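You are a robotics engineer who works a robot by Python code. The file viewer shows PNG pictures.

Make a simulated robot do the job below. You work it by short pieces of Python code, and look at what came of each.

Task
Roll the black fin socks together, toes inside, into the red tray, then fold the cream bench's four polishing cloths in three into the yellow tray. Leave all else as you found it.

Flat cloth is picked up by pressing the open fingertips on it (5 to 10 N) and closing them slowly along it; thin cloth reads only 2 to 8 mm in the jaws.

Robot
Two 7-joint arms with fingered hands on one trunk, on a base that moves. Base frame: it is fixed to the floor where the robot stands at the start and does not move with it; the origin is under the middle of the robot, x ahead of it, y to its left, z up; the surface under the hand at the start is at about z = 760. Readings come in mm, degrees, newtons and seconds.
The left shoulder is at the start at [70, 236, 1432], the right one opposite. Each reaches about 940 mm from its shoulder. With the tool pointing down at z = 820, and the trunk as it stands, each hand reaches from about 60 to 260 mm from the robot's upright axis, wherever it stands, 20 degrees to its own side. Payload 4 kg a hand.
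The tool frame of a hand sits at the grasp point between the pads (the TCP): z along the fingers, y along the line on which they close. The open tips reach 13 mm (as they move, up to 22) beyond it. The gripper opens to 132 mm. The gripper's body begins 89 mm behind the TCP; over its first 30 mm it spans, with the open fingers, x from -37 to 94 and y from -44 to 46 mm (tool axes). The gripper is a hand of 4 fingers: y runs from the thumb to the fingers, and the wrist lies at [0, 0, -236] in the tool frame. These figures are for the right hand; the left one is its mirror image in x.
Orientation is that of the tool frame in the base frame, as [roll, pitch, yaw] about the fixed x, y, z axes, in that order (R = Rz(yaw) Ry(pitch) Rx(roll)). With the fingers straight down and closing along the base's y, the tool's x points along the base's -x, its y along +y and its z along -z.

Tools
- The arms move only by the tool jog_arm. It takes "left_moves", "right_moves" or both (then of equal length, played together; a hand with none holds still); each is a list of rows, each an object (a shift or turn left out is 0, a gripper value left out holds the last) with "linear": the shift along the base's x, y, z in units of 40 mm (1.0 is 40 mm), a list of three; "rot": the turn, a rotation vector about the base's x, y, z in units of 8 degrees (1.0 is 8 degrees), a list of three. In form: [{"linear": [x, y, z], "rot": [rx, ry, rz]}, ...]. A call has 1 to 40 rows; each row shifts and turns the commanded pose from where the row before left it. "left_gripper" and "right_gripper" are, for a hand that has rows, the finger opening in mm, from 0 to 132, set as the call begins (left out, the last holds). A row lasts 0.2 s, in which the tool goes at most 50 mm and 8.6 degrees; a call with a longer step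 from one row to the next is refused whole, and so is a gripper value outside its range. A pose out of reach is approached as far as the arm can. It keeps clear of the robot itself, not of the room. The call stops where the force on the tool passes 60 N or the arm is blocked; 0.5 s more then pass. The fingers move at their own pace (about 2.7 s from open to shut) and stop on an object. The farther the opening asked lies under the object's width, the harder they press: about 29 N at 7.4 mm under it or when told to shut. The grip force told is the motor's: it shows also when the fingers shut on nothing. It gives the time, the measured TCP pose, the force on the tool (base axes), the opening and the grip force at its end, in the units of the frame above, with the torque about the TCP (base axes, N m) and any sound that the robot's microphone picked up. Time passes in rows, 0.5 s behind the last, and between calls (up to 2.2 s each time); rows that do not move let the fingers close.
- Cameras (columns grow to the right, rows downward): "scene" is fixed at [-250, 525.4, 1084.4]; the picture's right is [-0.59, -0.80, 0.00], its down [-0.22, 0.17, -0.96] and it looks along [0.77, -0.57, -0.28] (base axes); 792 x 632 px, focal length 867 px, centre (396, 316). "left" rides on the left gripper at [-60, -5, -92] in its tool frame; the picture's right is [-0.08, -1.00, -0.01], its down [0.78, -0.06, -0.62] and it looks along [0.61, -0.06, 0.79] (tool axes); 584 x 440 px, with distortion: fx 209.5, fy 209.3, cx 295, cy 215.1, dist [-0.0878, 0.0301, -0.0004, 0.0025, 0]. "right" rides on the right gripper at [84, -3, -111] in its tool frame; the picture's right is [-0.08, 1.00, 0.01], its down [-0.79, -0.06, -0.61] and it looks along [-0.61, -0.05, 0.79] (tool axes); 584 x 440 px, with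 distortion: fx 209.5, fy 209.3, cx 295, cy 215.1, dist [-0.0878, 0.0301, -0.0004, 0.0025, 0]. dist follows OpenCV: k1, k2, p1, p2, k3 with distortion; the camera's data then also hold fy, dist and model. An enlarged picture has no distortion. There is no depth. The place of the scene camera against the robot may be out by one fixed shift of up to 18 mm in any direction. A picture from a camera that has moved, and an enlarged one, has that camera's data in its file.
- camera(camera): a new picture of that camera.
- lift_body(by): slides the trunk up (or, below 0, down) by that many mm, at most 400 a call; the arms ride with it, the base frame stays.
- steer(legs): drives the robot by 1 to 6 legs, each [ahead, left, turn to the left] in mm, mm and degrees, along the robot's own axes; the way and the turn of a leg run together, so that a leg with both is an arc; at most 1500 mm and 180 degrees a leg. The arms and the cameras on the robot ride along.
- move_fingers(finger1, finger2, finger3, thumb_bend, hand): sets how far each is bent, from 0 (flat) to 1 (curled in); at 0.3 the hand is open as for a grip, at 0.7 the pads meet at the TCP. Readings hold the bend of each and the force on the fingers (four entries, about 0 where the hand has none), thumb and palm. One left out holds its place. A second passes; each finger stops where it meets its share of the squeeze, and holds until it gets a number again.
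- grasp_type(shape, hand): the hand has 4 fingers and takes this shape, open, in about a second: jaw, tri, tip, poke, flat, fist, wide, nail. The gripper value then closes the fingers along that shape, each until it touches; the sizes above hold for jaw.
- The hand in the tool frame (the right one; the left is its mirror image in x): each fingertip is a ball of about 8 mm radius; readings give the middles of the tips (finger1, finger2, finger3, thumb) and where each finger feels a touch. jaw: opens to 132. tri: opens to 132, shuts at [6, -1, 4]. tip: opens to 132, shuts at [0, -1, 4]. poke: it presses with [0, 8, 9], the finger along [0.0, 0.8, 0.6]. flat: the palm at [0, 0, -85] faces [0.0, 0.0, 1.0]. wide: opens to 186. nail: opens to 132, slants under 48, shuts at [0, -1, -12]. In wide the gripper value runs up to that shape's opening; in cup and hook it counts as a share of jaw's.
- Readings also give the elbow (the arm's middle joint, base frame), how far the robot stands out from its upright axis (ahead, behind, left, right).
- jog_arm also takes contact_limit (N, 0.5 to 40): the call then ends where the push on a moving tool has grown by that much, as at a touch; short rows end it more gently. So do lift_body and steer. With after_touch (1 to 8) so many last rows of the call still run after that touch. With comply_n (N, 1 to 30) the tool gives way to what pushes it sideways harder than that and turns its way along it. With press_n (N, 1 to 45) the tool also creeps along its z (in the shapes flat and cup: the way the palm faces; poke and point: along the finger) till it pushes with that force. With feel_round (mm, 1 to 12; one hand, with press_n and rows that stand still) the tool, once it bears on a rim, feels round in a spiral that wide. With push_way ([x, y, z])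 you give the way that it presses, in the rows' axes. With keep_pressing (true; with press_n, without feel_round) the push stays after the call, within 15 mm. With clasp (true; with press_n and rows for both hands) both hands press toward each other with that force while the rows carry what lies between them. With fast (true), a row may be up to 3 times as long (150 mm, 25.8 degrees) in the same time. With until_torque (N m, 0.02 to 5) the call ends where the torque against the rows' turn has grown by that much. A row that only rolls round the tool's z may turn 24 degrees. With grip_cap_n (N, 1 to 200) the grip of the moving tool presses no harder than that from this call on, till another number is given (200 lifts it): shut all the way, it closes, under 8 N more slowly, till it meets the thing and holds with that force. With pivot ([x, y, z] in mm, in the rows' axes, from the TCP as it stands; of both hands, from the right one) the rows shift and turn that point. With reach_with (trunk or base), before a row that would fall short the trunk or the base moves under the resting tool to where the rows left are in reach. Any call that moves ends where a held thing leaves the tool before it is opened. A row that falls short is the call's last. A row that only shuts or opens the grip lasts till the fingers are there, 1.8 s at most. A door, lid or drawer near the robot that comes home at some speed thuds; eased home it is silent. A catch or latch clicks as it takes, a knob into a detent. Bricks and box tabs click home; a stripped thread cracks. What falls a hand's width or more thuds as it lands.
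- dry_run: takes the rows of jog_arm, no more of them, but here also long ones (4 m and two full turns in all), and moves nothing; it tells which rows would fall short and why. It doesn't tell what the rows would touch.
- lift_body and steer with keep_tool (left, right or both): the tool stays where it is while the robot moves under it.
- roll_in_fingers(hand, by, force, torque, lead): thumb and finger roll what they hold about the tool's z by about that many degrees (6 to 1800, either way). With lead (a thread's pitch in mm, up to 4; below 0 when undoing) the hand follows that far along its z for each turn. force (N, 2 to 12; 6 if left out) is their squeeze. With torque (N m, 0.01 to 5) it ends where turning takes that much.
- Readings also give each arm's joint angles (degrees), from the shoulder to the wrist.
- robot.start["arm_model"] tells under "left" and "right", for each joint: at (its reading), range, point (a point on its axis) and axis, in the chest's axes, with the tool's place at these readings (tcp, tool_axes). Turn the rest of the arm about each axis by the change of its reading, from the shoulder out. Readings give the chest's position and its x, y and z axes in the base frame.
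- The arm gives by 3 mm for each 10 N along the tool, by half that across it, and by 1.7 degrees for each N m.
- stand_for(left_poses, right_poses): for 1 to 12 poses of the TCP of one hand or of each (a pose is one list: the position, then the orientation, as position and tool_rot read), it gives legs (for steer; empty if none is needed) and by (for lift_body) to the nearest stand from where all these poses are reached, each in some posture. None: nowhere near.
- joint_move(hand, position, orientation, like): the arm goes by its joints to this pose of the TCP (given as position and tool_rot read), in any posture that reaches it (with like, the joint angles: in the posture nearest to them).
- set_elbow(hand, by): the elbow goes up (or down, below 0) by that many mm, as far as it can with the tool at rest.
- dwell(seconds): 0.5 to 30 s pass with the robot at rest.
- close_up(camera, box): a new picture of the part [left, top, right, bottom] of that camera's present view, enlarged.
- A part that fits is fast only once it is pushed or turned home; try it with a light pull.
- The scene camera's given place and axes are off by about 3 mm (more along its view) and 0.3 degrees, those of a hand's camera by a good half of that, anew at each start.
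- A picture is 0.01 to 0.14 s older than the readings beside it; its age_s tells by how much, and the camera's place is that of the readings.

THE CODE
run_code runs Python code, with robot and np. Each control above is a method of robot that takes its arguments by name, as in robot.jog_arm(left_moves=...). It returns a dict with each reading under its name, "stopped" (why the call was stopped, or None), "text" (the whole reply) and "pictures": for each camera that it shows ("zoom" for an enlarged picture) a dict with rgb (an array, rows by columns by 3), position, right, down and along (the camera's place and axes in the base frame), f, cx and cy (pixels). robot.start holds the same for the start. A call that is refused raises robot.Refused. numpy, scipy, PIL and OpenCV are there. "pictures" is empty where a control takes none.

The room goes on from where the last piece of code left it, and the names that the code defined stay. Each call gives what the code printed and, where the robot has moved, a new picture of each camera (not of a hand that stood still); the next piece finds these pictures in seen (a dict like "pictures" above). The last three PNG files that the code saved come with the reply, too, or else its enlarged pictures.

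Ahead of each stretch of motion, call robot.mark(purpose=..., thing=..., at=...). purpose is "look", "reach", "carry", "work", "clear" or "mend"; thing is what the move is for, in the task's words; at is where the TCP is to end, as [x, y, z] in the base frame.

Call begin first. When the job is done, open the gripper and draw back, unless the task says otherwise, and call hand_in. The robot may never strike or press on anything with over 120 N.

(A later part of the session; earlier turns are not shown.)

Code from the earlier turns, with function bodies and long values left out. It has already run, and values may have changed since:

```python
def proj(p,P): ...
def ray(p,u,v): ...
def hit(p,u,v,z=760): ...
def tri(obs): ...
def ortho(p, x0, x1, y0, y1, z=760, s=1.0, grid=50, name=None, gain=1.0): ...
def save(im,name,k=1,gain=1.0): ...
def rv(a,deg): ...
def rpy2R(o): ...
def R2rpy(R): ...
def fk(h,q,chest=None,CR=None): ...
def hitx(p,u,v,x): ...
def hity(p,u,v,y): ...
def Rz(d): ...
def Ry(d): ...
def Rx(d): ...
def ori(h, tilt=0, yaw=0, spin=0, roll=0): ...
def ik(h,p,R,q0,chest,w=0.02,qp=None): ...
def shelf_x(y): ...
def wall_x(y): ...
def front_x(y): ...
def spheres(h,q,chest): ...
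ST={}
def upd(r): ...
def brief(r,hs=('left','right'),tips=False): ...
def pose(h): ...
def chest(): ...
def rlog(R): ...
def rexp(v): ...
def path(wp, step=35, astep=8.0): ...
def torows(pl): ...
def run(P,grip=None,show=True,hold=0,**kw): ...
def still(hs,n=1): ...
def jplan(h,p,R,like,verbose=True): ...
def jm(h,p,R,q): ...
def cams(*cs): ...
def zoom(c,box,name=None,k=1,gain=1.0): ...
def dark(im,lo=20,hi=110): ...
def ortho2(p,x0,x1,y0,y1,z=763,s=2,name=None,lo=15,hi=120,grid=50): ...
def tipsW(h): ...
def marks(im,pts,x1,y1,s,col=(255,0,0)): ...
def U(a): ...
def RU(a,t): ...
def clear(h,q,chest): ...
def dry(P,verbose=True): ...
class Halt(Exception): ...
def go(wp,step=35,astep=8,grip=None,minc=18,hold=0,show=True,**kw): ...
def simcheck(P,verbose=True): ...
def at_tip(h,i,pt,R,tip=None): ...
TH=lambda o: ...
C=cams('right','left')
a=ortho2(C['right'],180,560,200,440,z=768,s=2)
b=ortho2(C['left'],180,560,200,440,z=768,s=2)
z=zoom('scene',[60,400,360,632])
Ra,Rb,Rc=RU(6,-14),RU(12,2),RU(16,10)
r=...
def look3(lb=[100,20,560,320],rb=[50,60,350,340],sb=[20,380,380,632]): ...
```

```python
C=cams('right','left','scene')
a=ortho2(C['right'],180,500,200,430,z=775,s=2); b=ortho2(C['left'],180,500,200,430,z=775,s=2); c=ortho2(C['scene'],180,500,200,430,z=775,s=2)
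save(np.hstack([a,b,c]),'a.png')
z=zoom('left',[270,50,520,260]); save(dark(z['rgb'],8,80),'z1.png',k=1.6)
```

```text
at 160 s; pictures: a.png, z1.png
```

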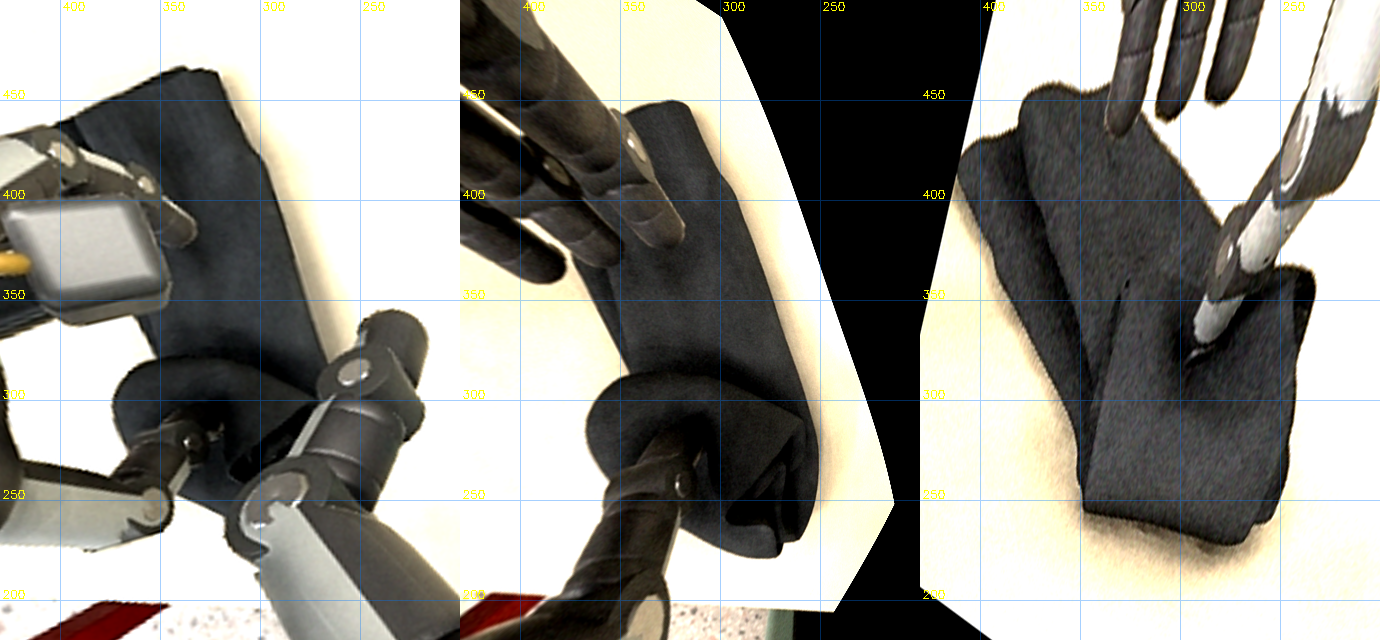

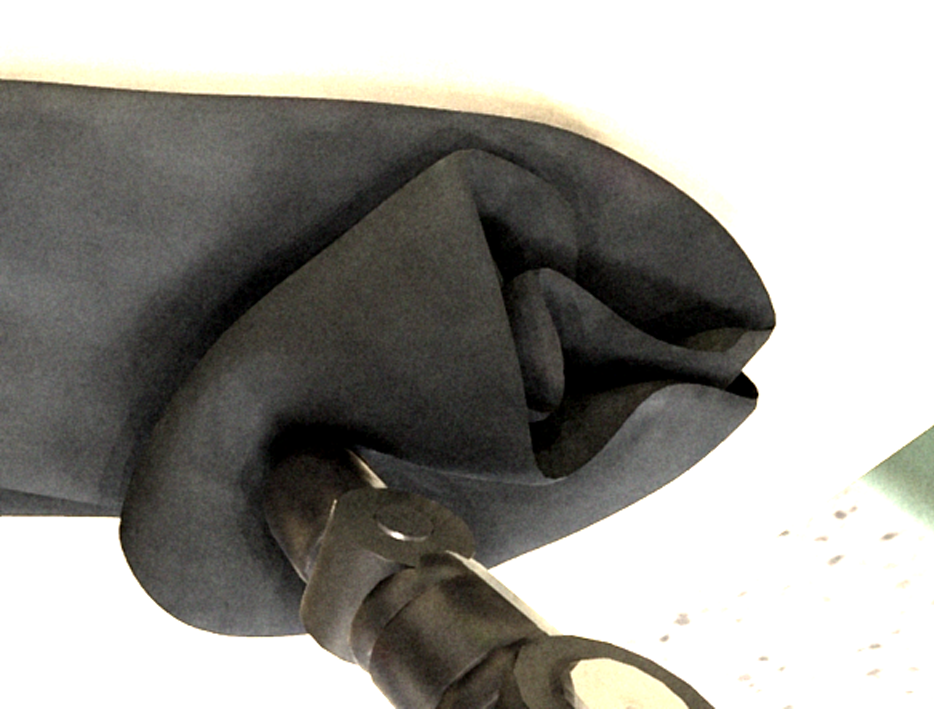

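```python
R1=RU(-10,27)
th=tipsW('left')[3]
r=go({'left':[(at_tip('left',3,th+[-4,0,26],RU(10,12),TH(66)),RU(10,12)),(at_tip('left',3,[222,311,806],R1,TH(74)),R1),(at_tip('left',3,[219,311,772],R1,TH(74)),R1)]},step=[13,16,10],grip={'left':74},minc=15); print(tipsW('left'))
look3()
```

```text
left rows 11 end q [ -3.  31. -61. 111.  24. -64.  33.] maxerr 0.0 min clear (57, 'wrist-shelf', 1)
left p [257.4, 304.6, 795.4] o [153.1, 0.1, 80.4] F [0.4, -0.7, 0.3] open 73.4 g 0.1 q [-0.9, 32.3, -63.0, 110.9, 23.0, -64.8, 36.7] ff [0.0, 0.0, 0.0, 0.1, 0.1, 0.0]
t 163.0 chest [-107.5, 221.1, 1391.7] base [-110.6, 219.3, -0.2]
[[295.9 275.2 811.3]
 [298.4 297.9 810.2]
 [302.9 320.2 809.8]
 [217.9 310.4 770.2]]
at 163 s; pictures: scene, left, z1.png, z2.png, z3.png
```

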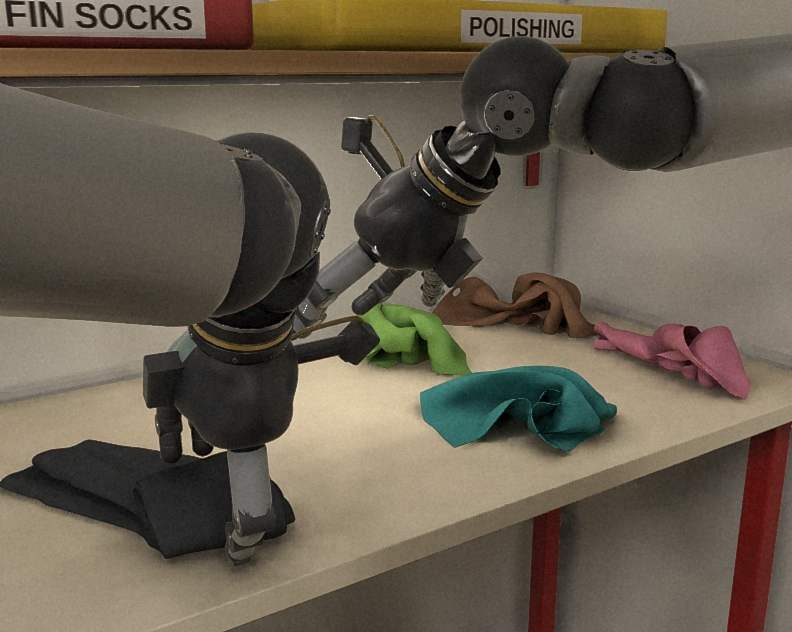

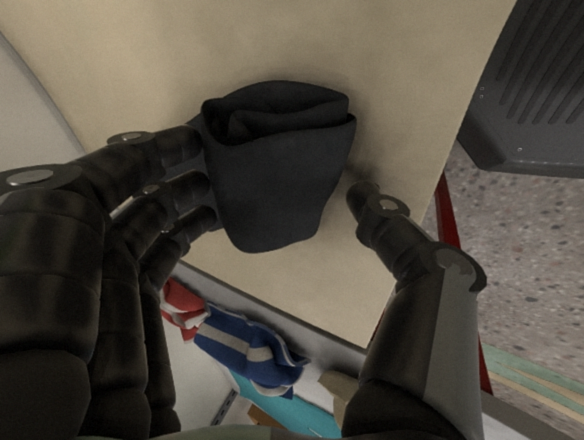

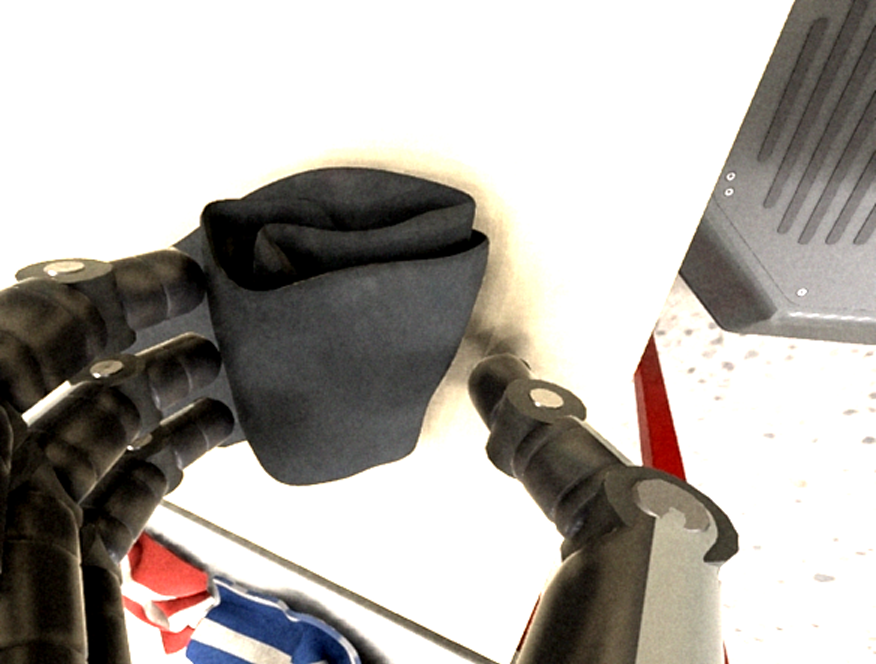

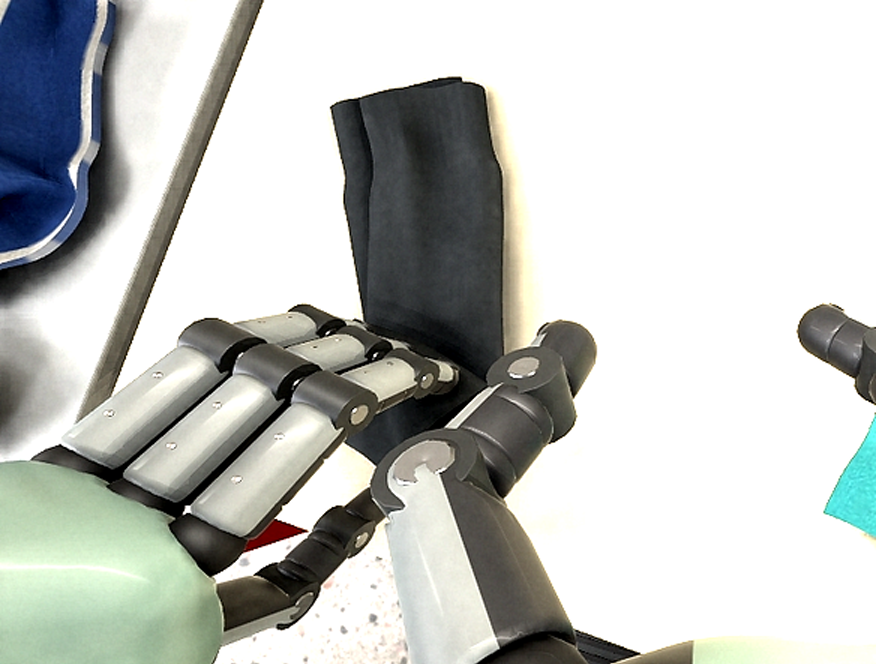

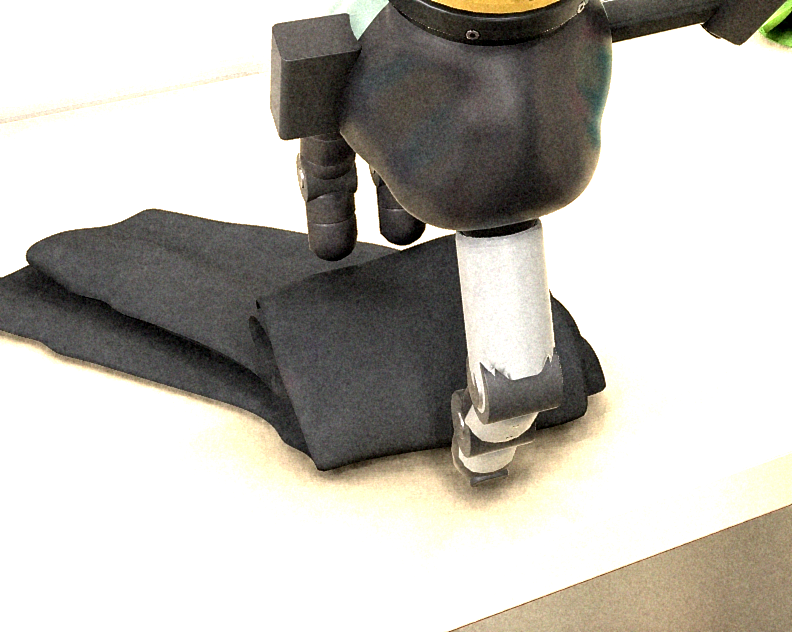

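```python
p,R=pose('left')
r=go({'left':[(p+U(-10)*9+[0,0,-6],None)]},step=2,grip={'left':20},minc=15,hold=1); brief(r,['left'],tips=True)
z=zoom('left',[100,20,560,320]); save(dark(z['rgb'],10,100),'z0.png',k=1.3)
p,R=pose('left')
r=go({'left':[([250,303,815],RU(0,10)),([240,298,815],RU(16,-10)),([246,300,802],RU(24,-24))]},step=9,astep=6,minc=15); print(tipsW('left'))
z=zoom('left',[100,20,560,320]); save(dark(z['rgb'],10,100),'z1.png',k=1.4)
z=zoom('scene',[20,380,380,632]); save(dark(z['rgb'],10,100),'z3.png',k=1)
```

```text
left rows 6 end q [ -1.  31. -61. 109.  20. -64.  38.] maxerr 0.0 min clear (82, 'palm-bench', 6)
left p [266.7, 302.9, 789.8] o [153.2, 0.1, 80.3] F [0.2, -0.8, 0.4] open 18.6 g 3.2 q [-1.1, 31.0, -60.8, 109.0, 20.1, -64.1, 37.4] ff [0.1, 0.0, 0.1, 0.1, 0.0, 0.1]
t 164.9 chest [-107.5, 221.1, 1391.7] base [-110.6, 219.3, -0.2]
left p [266.7, 302.9, 789.8] o [153.2, 0.1, 80.3] F [0.2, -0.8, 0.4] open 18.6 g 3.2 q [-1.1, 31.0, -60.8, 109.0, 20.1, -64.1, 37.4] ff [0.1, 0.0, 0.1, 0.1, 0.0, 0.1]
   tips [[-22.9, 14.6, 3.8], [0.4, 15.5, 3.6], [22.5, 15.2, 4.3], [0.1, -14.9, 2.0]] [0.67, 0.66, 0.66, 0.65] jaw
t 164.9 chest [-107.5, 221.1, 1391.7] base [-110.6, 219.3, -0.2]
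left rows 12 end q [  -2.   -9.  -12.   90.   14. -110.   23.] maxerr 0.0 min clear (28, 'wrist-shelf', 12)
left p [246.0, 298.5, 802.7] o [-156.3, 0.1, 113.9] F [-0.1, -0.1, 0.3] open 13.2 g 1.0 q [-1.8, -8.3, -13.2, 90.9, 17.5, -110.6, 20.9] ff [0.0, 0.0, 0.0, 0.1, 0.0, 0.0]
t 168.3 chest [-106.8, 220.6, 1391.5] base [-110.6, 219.3, -0.2]
[[264.1 281.4 793.1]
 [255.5 302.8 791.3]
 [246.7 324.3 791.4]
 [229.9 291.4 805.6]]
at 168 s; pictures: scene, left, z0.png, z1.png, z3.png
```

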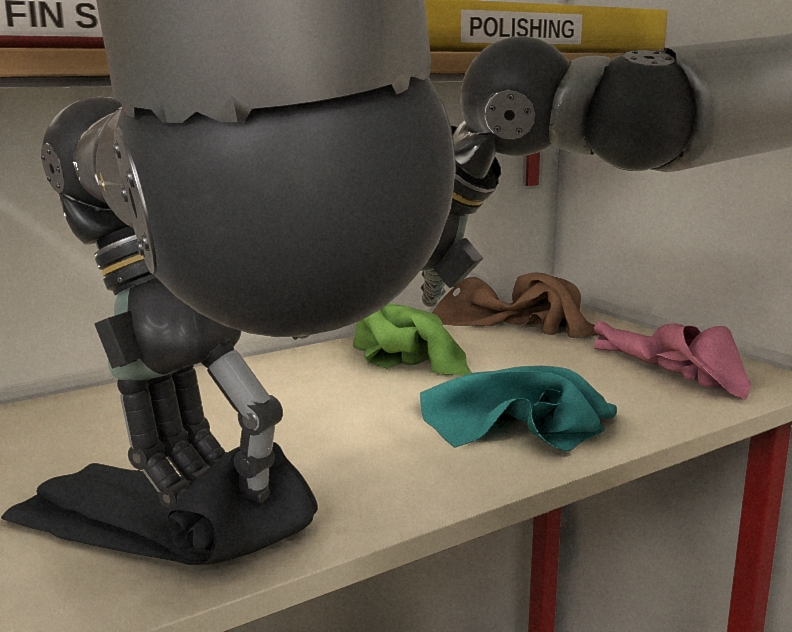

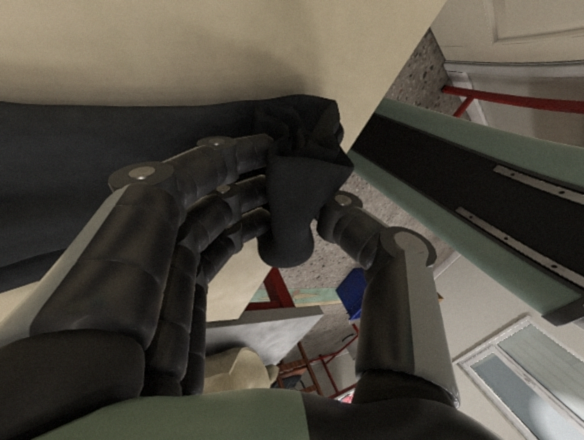

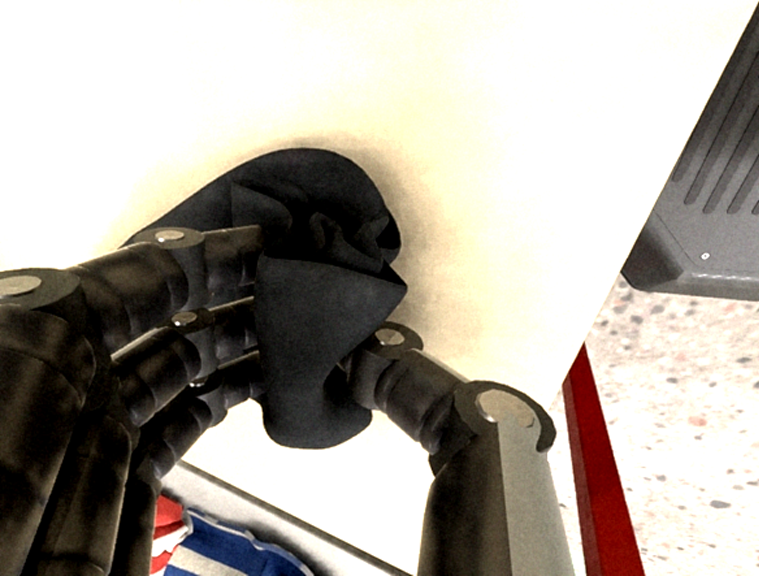

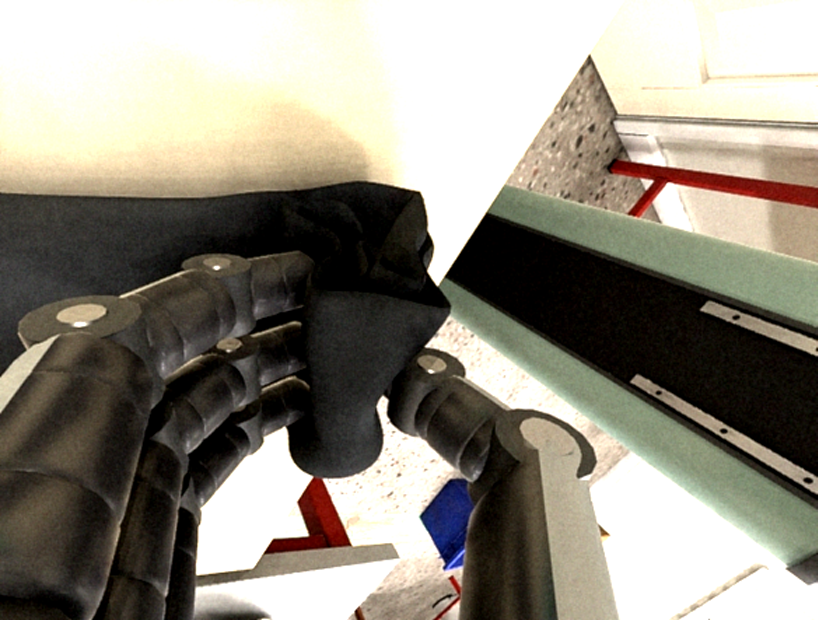

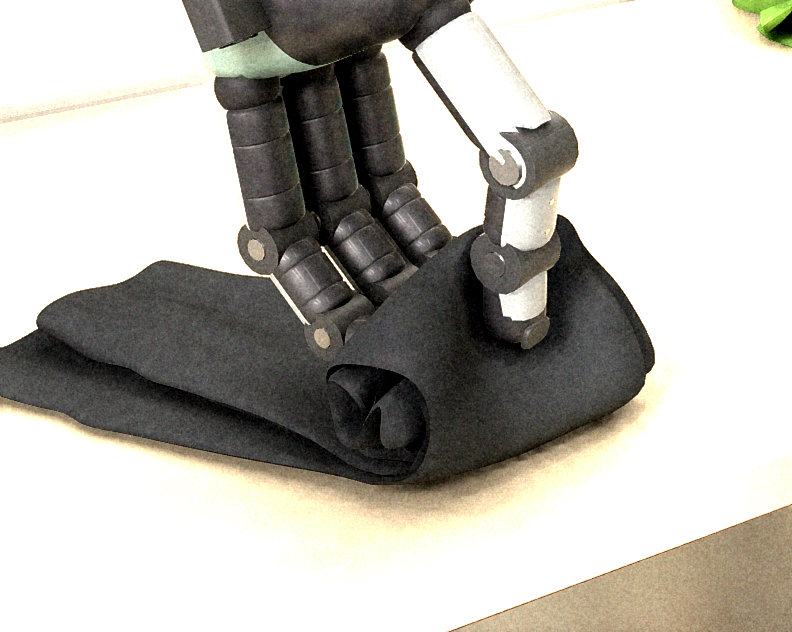

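```python
Ra,Rb,Rc=RU(24,-12),RU(24,3),RU(24,10)
r=go({'left':[(at_tip('left',3,[237,293,806],Ra,TH(44)),Ra)]},step=7,astep=4,grip={'left':44},minc=15,show=False); print(tipsW('left'),r['left_opening'])
r=go({'left':[(at_tip('left',3,[264,301,808],Rb,TH(62)),Rb),(at_tip('left',3,[294,312,801],Rc,TH(62)),Rc)]},step=8,astep=4,grip={'left':62},minc=15); print(tipsW('left'))
look3()
```

```text
[[301.5 296.1 792. ]
 [292.  318.1 791.5]
 [283.2 338.9 792.3]
 [237.4 294.5 806. ]] 42.8
left rows 9 end q [  0.  10. -36. 100.  21. -89.  39.] maxerr 0.0 min clear (36, 'wrist-shelf', 1)
left p [329.7, 328.1, 811.9] o [169.8, -0.3, 114.0] F [-0.2, -0.7, 0.3] open 61.6 g 0.1 q [0.7, 10.6, -37.0, 99.9, 21.5, -89.3, 40.2] ff [0.0, 0.0, 0.0, 0.0, 0.0, 0.1]
t 171.9 chest [-106.7, 221.0, 1391.5] base [-110.6, 219.3, -0.2]
[[374.8 323.  813.5]
 [365.5 343.8 812.8]
 [355.8 364.8 814.1]
 [293.6 312.5 801.6]]
at 172 s; pictures: scene, left, z1.png, z2.png, z3.png
```

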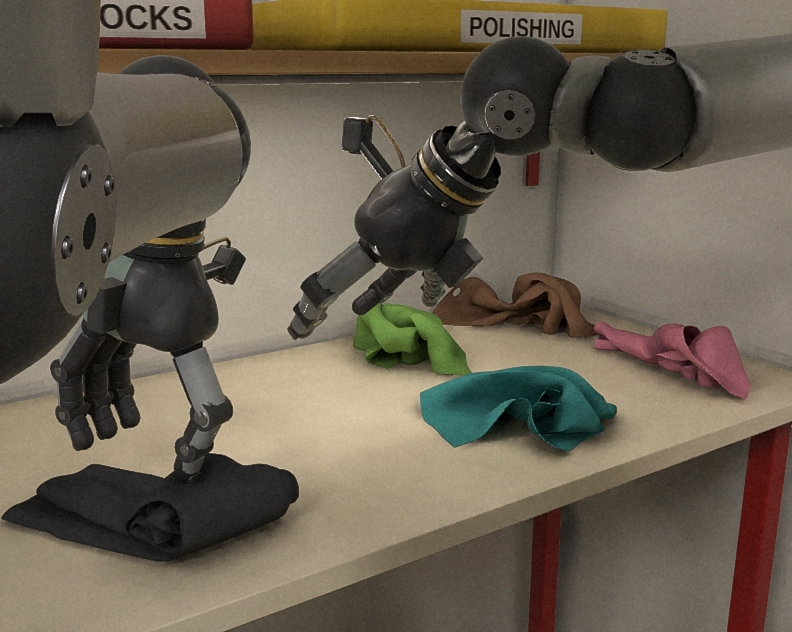

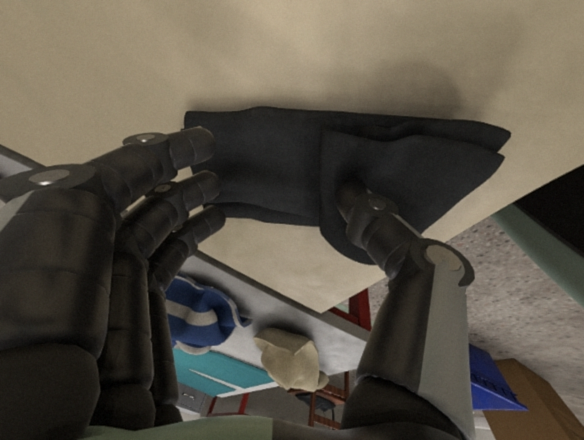

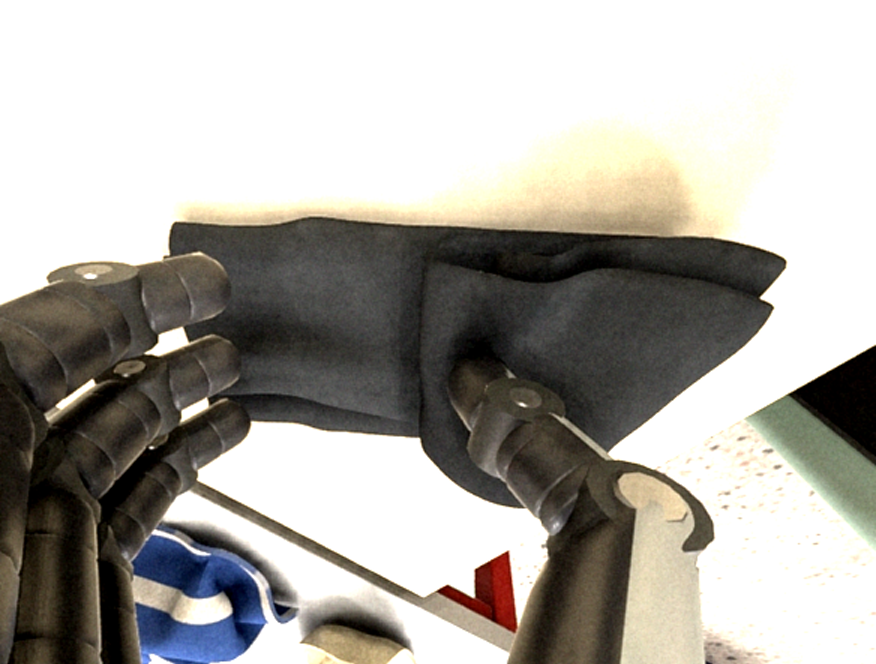

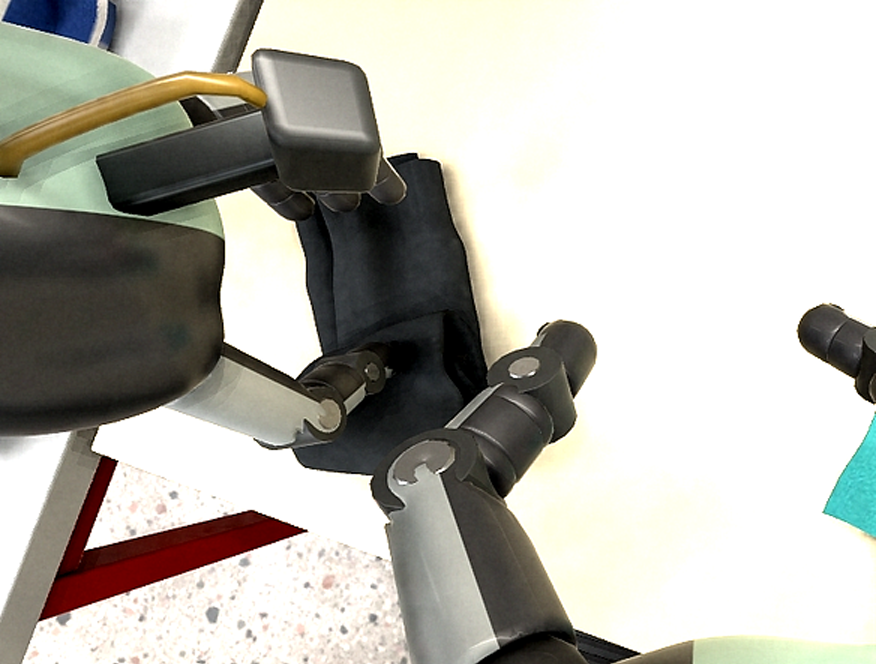

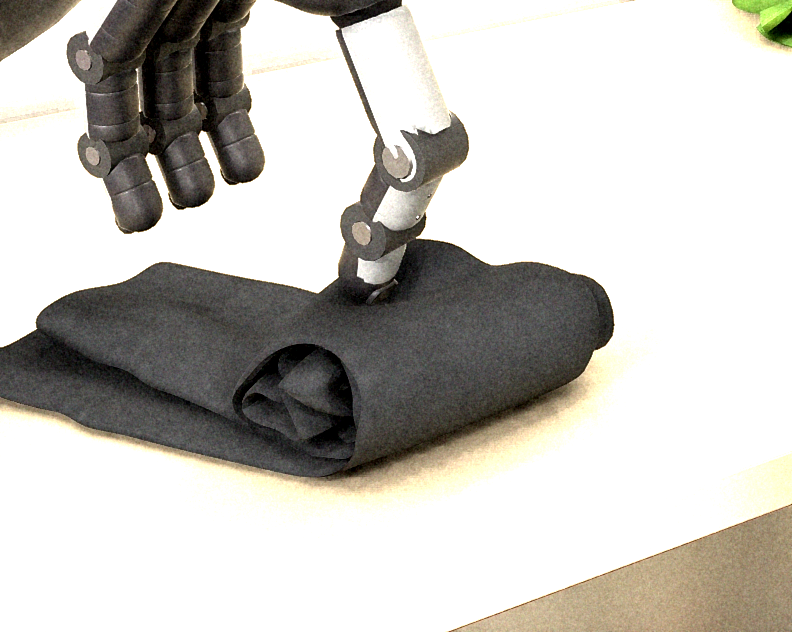

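```python
C=cams('right','left','scene')
a=ortho2(C['right'],180,500,200,450,z=775,s=2); b=ortho2(C['left'],180,500,200,450,z=780,s=2); c=ortho2(C['scene'],180,500,200,450,z=768,s=2)
save(np.hstack([a,b,c]),'a.png')
```

```text
at 172 s; pictures: a.png
```

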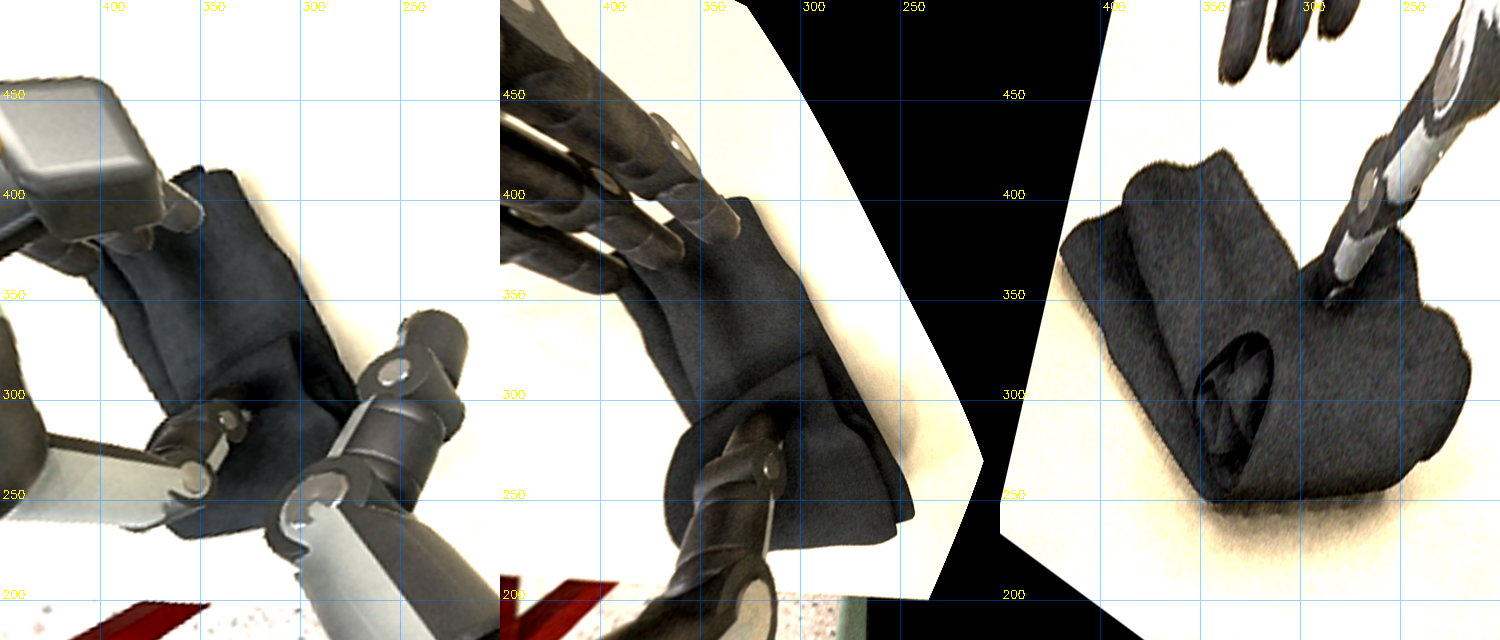

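```python
R1=RU(16,23)
th=tipsW('left')[3]
r=go({'left':[(at_tip('left',3,th+[-6,-2,24],RU(22,12),TH(70)),RU(22,12)),(at_tip('left',3,[218,286,812],R1,TH(88)),R1),(at_tip('left',3,[214,285,771],R1,TH(88)),R1)]},step=[13,16,10],grip={'left':88},minc=15); print(tipsW('left'))
z=zoom('left',[100,20,560,320]); save(dark(z['rgb'],10,100),'z0.png',k=1.3)
p,R=pose('left')
r=go({'left':[(p+U(16)*18+[0,0,-5],None)]},step=2.4,grip={'left':24},minc=15,hold=1); brief(r,['left'],tips=True)
z=zoom('left',[100,20,560,320]); save(dark(z['rgb'],10,100),'z1.png',k=1.3)
z=zoom('scene',[20,380,380,632]); save(dark(z['rgb'],10,100),'z3.png',k=1)
```

```text
left rows 13 end q [ 14.  28. -78. 106.  28. -82.  67.] maxerr 0.0 min clear (48, 'wrist-shelf', 1)
arm-arm 35 ('cam', 'palm', 8) start 87
left p [259.3, 297.6, 796.4] o [157.3, 0.2, 106.0] F [-0.8, 0.0, 4.4] open 86.2 g 0.0 q [13.4, 28.4, -77.7, 106.5, 28.4, -81.9, 66.2] ff [0.0, 0.0, 0.1, 0.0, 0.0, 0.0]
t 174.9 chest [-107.6, 221.1, 1391.7] base [-110.6, 219.3, -0.2]
[[312.4 289.  811.5]
 [306.2 311.2 810.9]
 [301.4 333.2 812.1]
 [213.6 285.3 771.7]]
left rows 8 end q [ 10.  27. -71. 104.  25. -80.  64.] maxerr 0.0 min clear (87, 'palm-bench', 8)
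left p [277.6, 303.2, 790.6] o [157.2, 0.2, 105.9] F [-0.3, -1.0, 0.8] open 22.1 g 3.7 q [10.7, 27.2, -71.6, 104.4, 25.5, -79.9, 63.7] ff [0.0, 0.0, 0.0, 0.0, 0.0, 0.1]
t 177.5 chest [-107.3, 221.1, 1391.6] base [-110.6, 219.3, -0.2]
left p [277.6, 303.2, 790.6] o [157.2, 0.2, 105.9] F [-0.3, -1.0, 0.8] open 22.1 g 3.7 q [10.7, 27.2, -71.6, 104.4, 25.5, -79.9, 63.7] ff [0.0, 0.0, 0.0, 0.0, 0.0, 0.1]
   tips [[-22.8, 13.6, 4.0], [0.1, 14.2, 3.4], [22.9, 12.8, 2.8], [0.1, -21.0, 2.3]] [0.67, 0.67, 0.67, 0.62] jaw
t 177.5 chest [-107.3, 221.1, 1391.6] base [-110.6, 219.3, -0.2]
at 178 s; pictures: scene, left, z0.png, z1.png, z3.png
```

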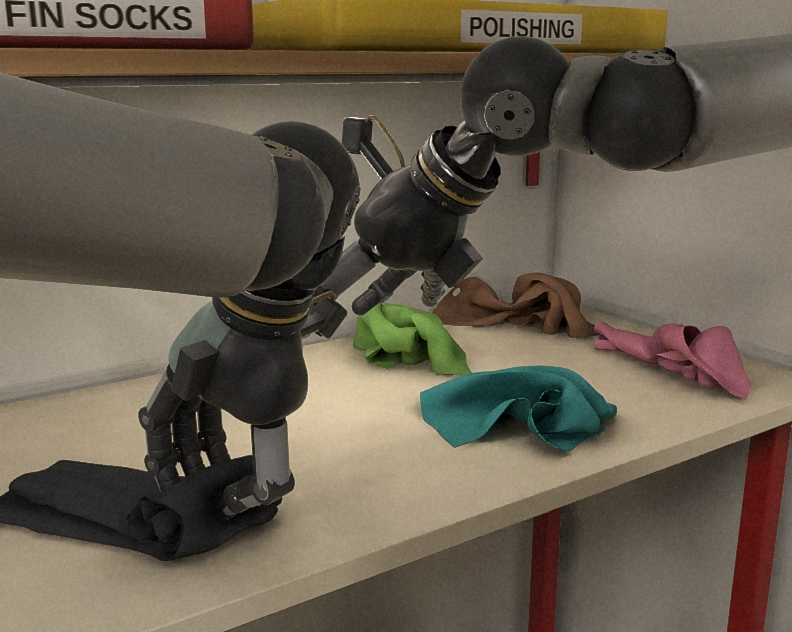

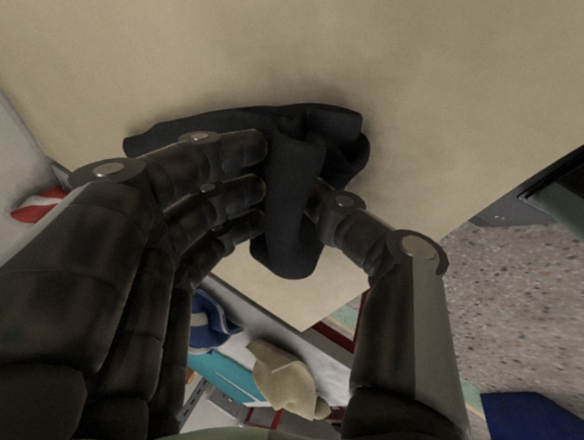

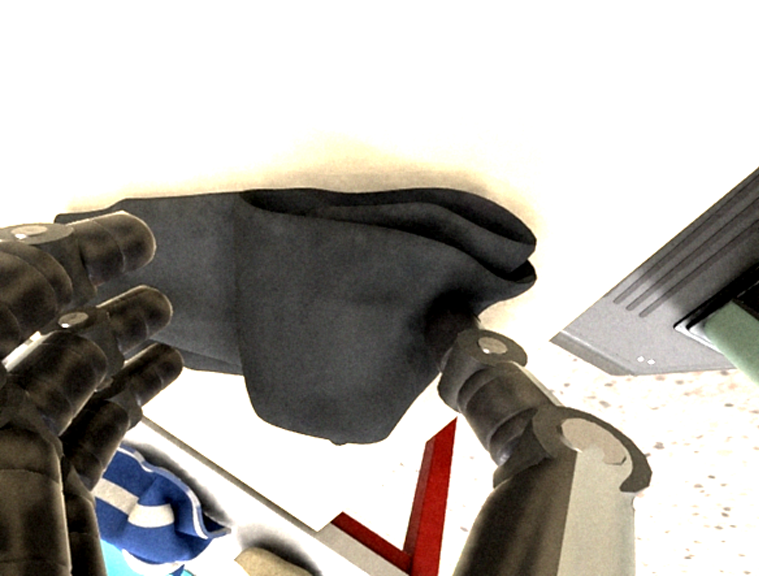

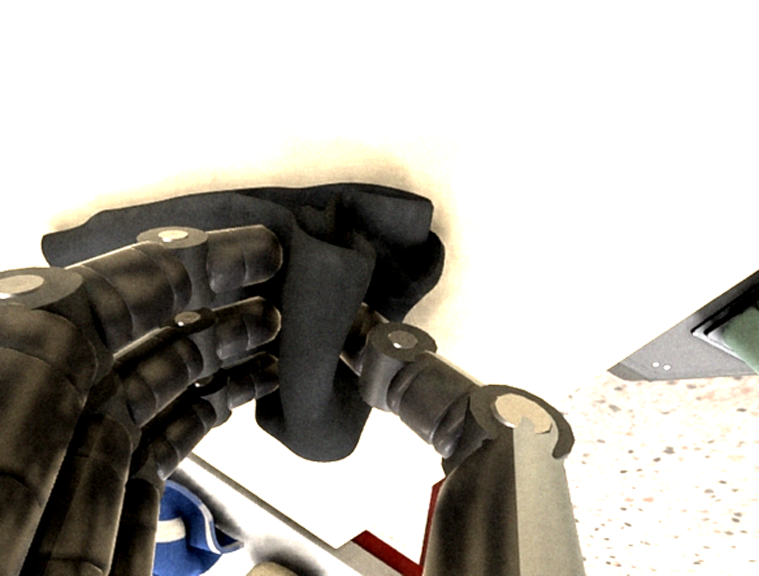

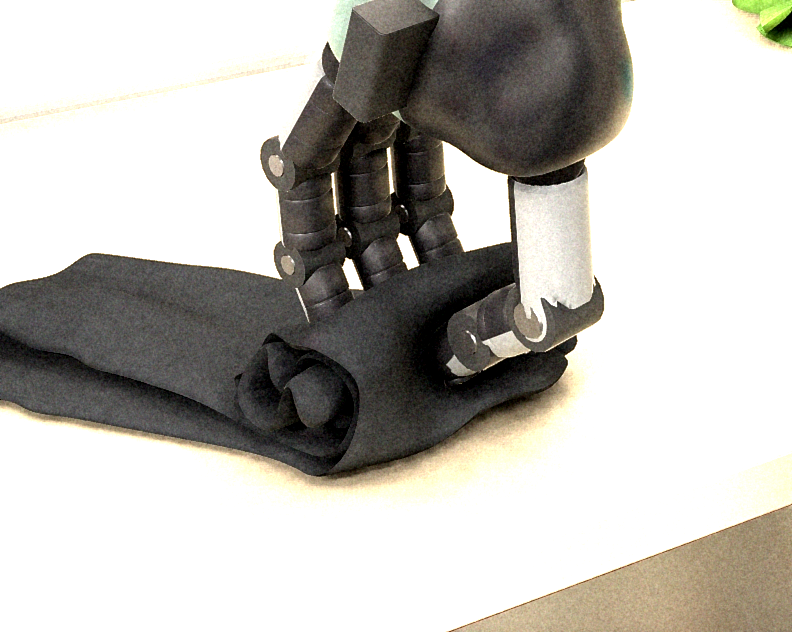

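```python
c=cams('scene','left','right')
save(c['scene']['rgb'],'a.png',k=1.5,gain=1.3)
save(dark(c['left']['rgb'],10,140),'b.png',k=2)
save(dark(c['right']['rgb'],10,140),'c.png',k=2)
print(tipsW('left'))
brief(ST,tips=True)
```

```text
[[297.4 285.1 792.3]
 [291.4 307.3 793. ]
 [283.7 328.8 792.9]
 [259.8 298.2 780.3]]
left p [277.6, 303.2, 790.6] o [157.2, 0.2, 105.9] F [-0.3, -1.0, 0.8] open 22.1 g 3.7 q [10.7, 27.2, -71.6, 104.4, 25.5, -79.9, 63.7] ff [0.0, 0.0, 0.0, 0.0, 0.0, 0.1]
   tips [[-22.8, 13.6, 4.0], [0.1, 14.2, 3.4], [22.9, 12.8, 2.8], [0.1, -21.0, 2.3]] [0.67, 0.67, 0.67, 0.62] jaw
right p [336.1, 159.2, 885.8] o [179.9, -42.8, 18.2] F [0.1, 0.1, 0.0] open 60.1 g 0.0 q [1.6, 33.5, -59.2, 117.5, 25.4, -56.5, 114.7] ff [0.0, 0.0, 0.0, 0.1, 0.0, 0.1]
   tips [[22.9, 101.9, -12.8], [-0.2, 38.5, 4.5], [-21.6, 103.0, -11.5], [0.1, -40.4, 3.2]] [0.02, 0.52, 0.01, 0.52] tip
t 177.5 chest [-107.3, 221.1, 1391.6] base [-110.6, 219.3, -0.2]
at 178 s; pictures: a.png, b.png, c.png
```

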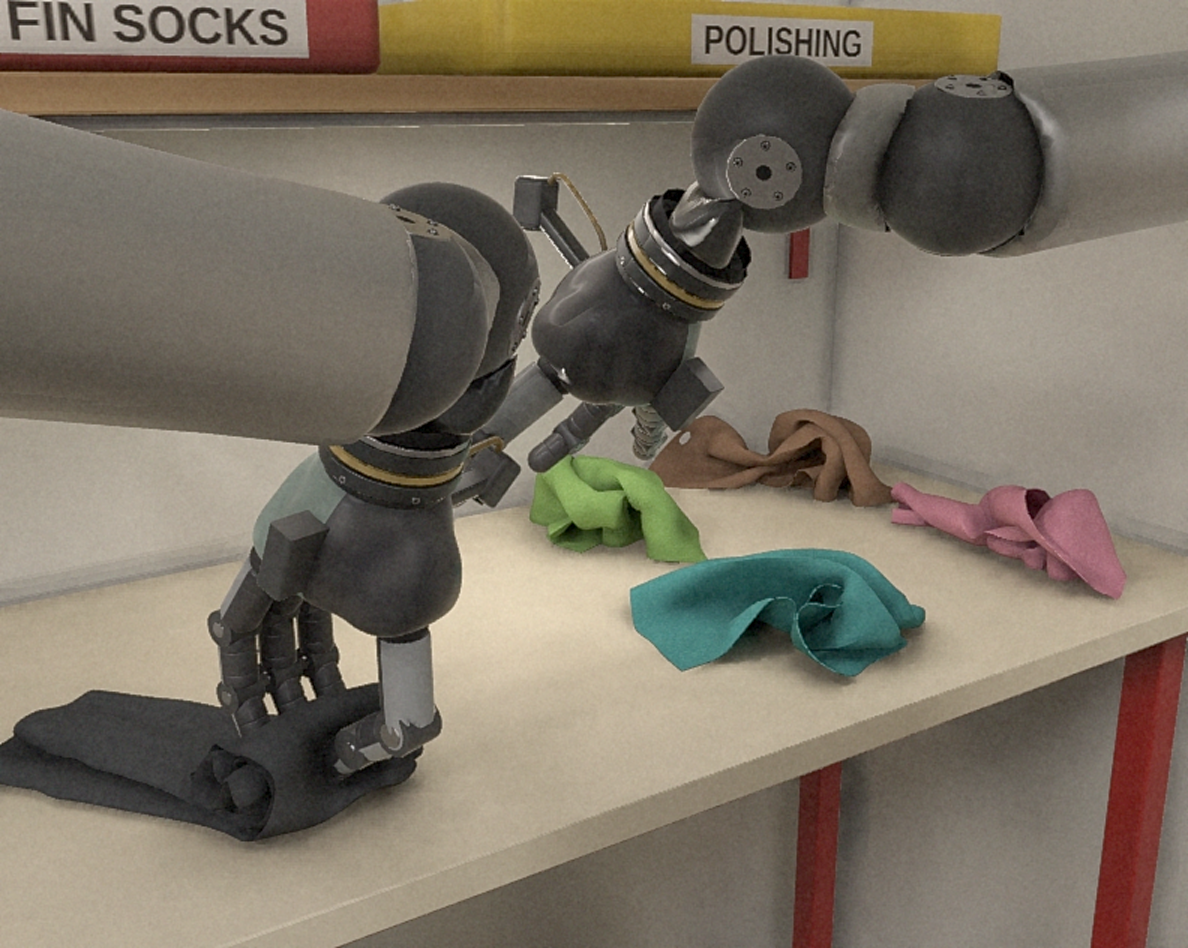

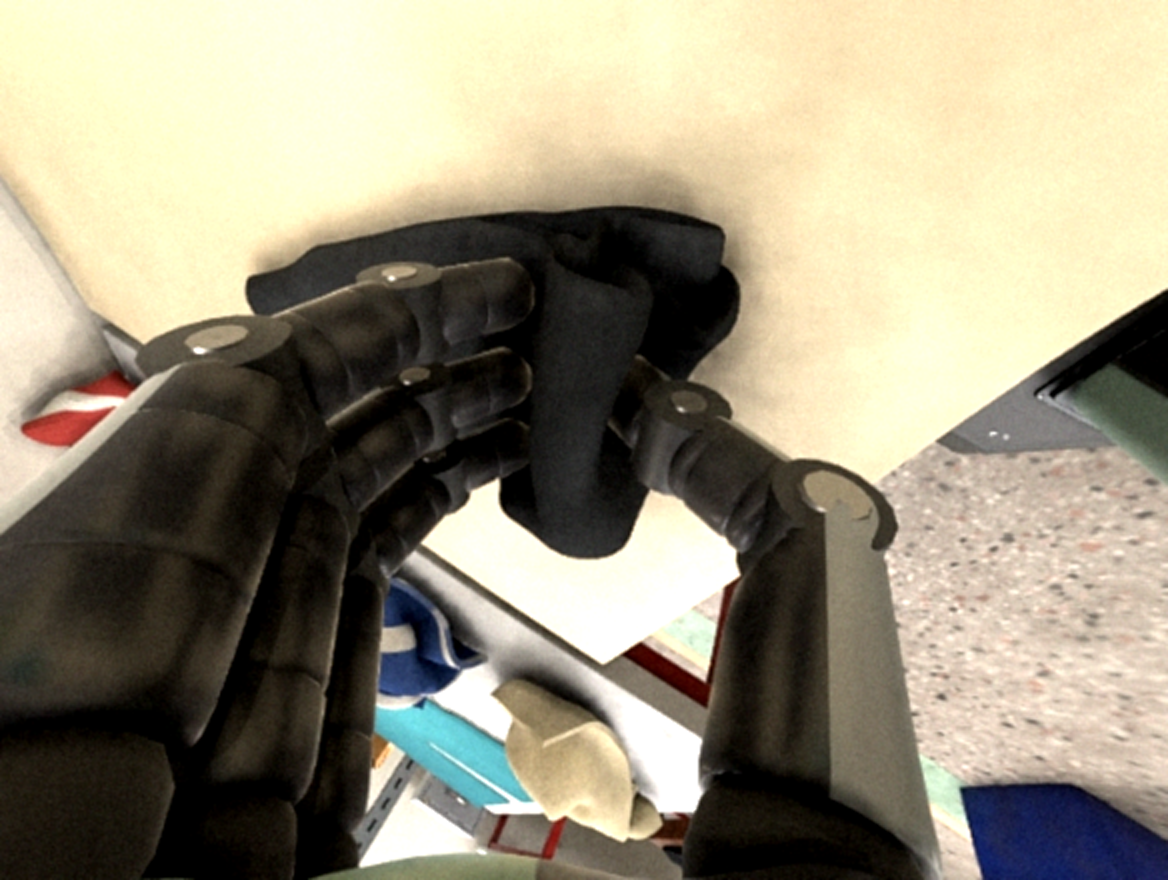

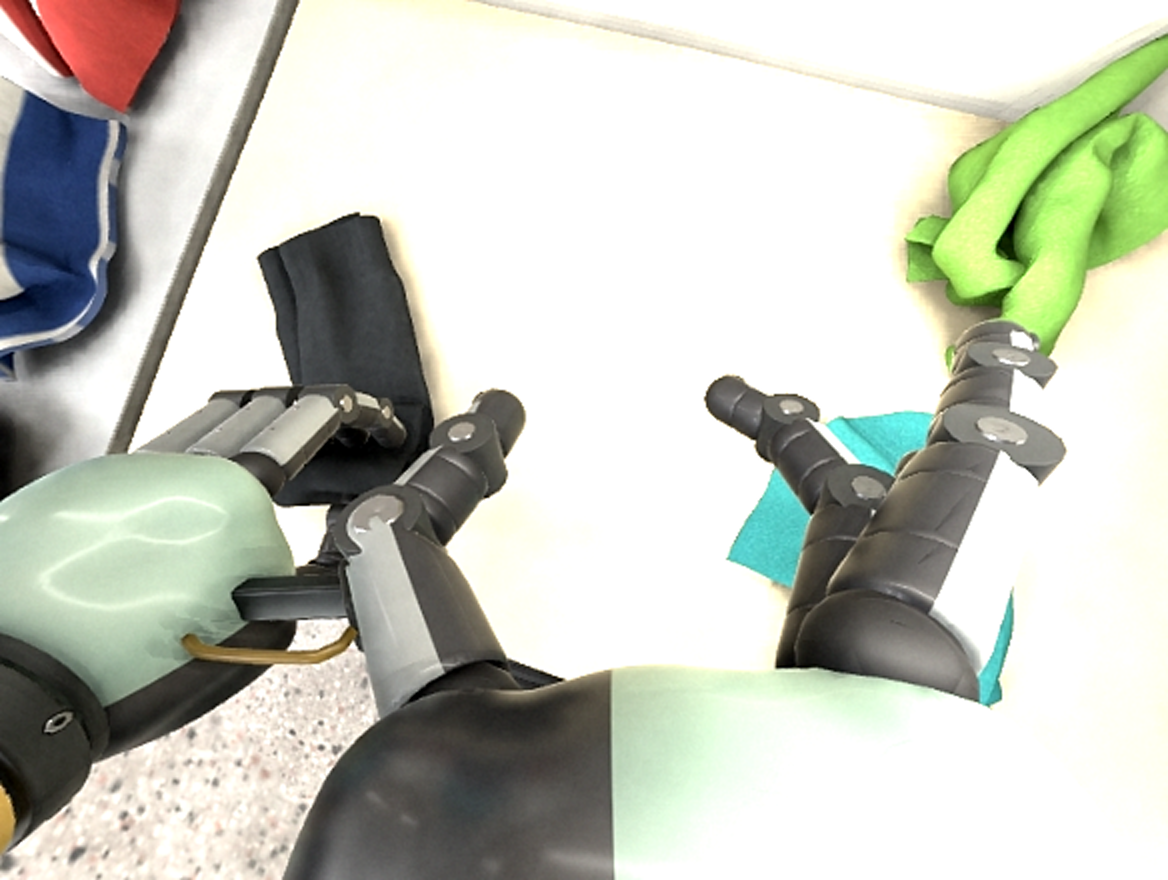

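```python
robot.mark(purpose='work',thing='black fin socks',at=[247,303,803])
r=go({'left':[([258,303,815],RU(22,8)),([243,300,815],RU(28,-10)),([247,303,803],RU(30,-24))]},step=9,astep=6,minc=15)
print(tipsW('left'))
c=cams('scene','left','right')
z=zoom('scene',[0,380,330,632]); save(dark(z['rgb'],10,150),'a.png',k=1.3)
save(dark(c['left']['rgb'],10,140),'b.png',k=1.6)
save(dark(c['right']['rgb'],10,140),'c.png',k=1.6)
```

```text
left rows 11 end q [  -3.   -9.  -10.   92.   18. -110.   24.] maxerr 0.0 min clear (30, 'wrist-shelf', 11)
STOPPED stopped in row 6 (left hand): the held thing left the tool; the commanded pose is now the measured one
left p [256.7, 303.3, 815.7] o [174.1, 0.3, 112.9] F [0.1, -0.5, 0.0] open 24.3 g 0.1 q [-5.3, 13.1, -41.3, 107.8, 20.5, -92.5, 45.3] ff [0.0, 0.0, 0.0, 0.0, 0.0, 0.0]
t 179.5 chest [-107.4, 221.6, 1391.8] base [-110.6, 219.3, -0.1]
STOPPED stopped in row 6 (left hand): the held thing left the tool; the commanded pose is now the measured one
left p [256.7, 303.3, 815.7] o [174.1, 0.3, 112.9] F [0.1, -0.5, 0.0] open 24.3 g 0.1 q [-5.3, 13.1, -41.3, 107.8, 20.5, -92.5, 45.3] ff [0.0, 0.0, 0.0, 0.0, 0.0, 0.0]
right p [336.1, 159.5, 885.8] o [179.9, -42.8, 18.2] F [0.0, 0.2, 0.0] open 60.0 g 0.0 q [1.6, 33.4, -59.2, 117.4, 25.4, -56.4, 114.7] ff [0.1, 0.0, 0.0, 0.1, 0.0, 0.0]
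t 179.5 chest [-107.4, 221.6, 1391.8] base [-110.6, 219.3, -0.1]
Traceback (most recent call last):
  File "code79", line 2, in <module>
    r=go({'left':[([258,303,815],RU(22,8)),([243,300,815],RU(28,-10)),([247,303,803],RU(30,-24))]},step=9,astep=6,minc=15)
  File "code32", line 44, in go
    if r.get('stopped') and 'contact_limit' not in kw: brief(r); raise Halt('stopped')
                                                                 ^^^^^^^^^^^^^^^^^^^^^
Halt: stopped
at 180 s; pictures: scene, left
```

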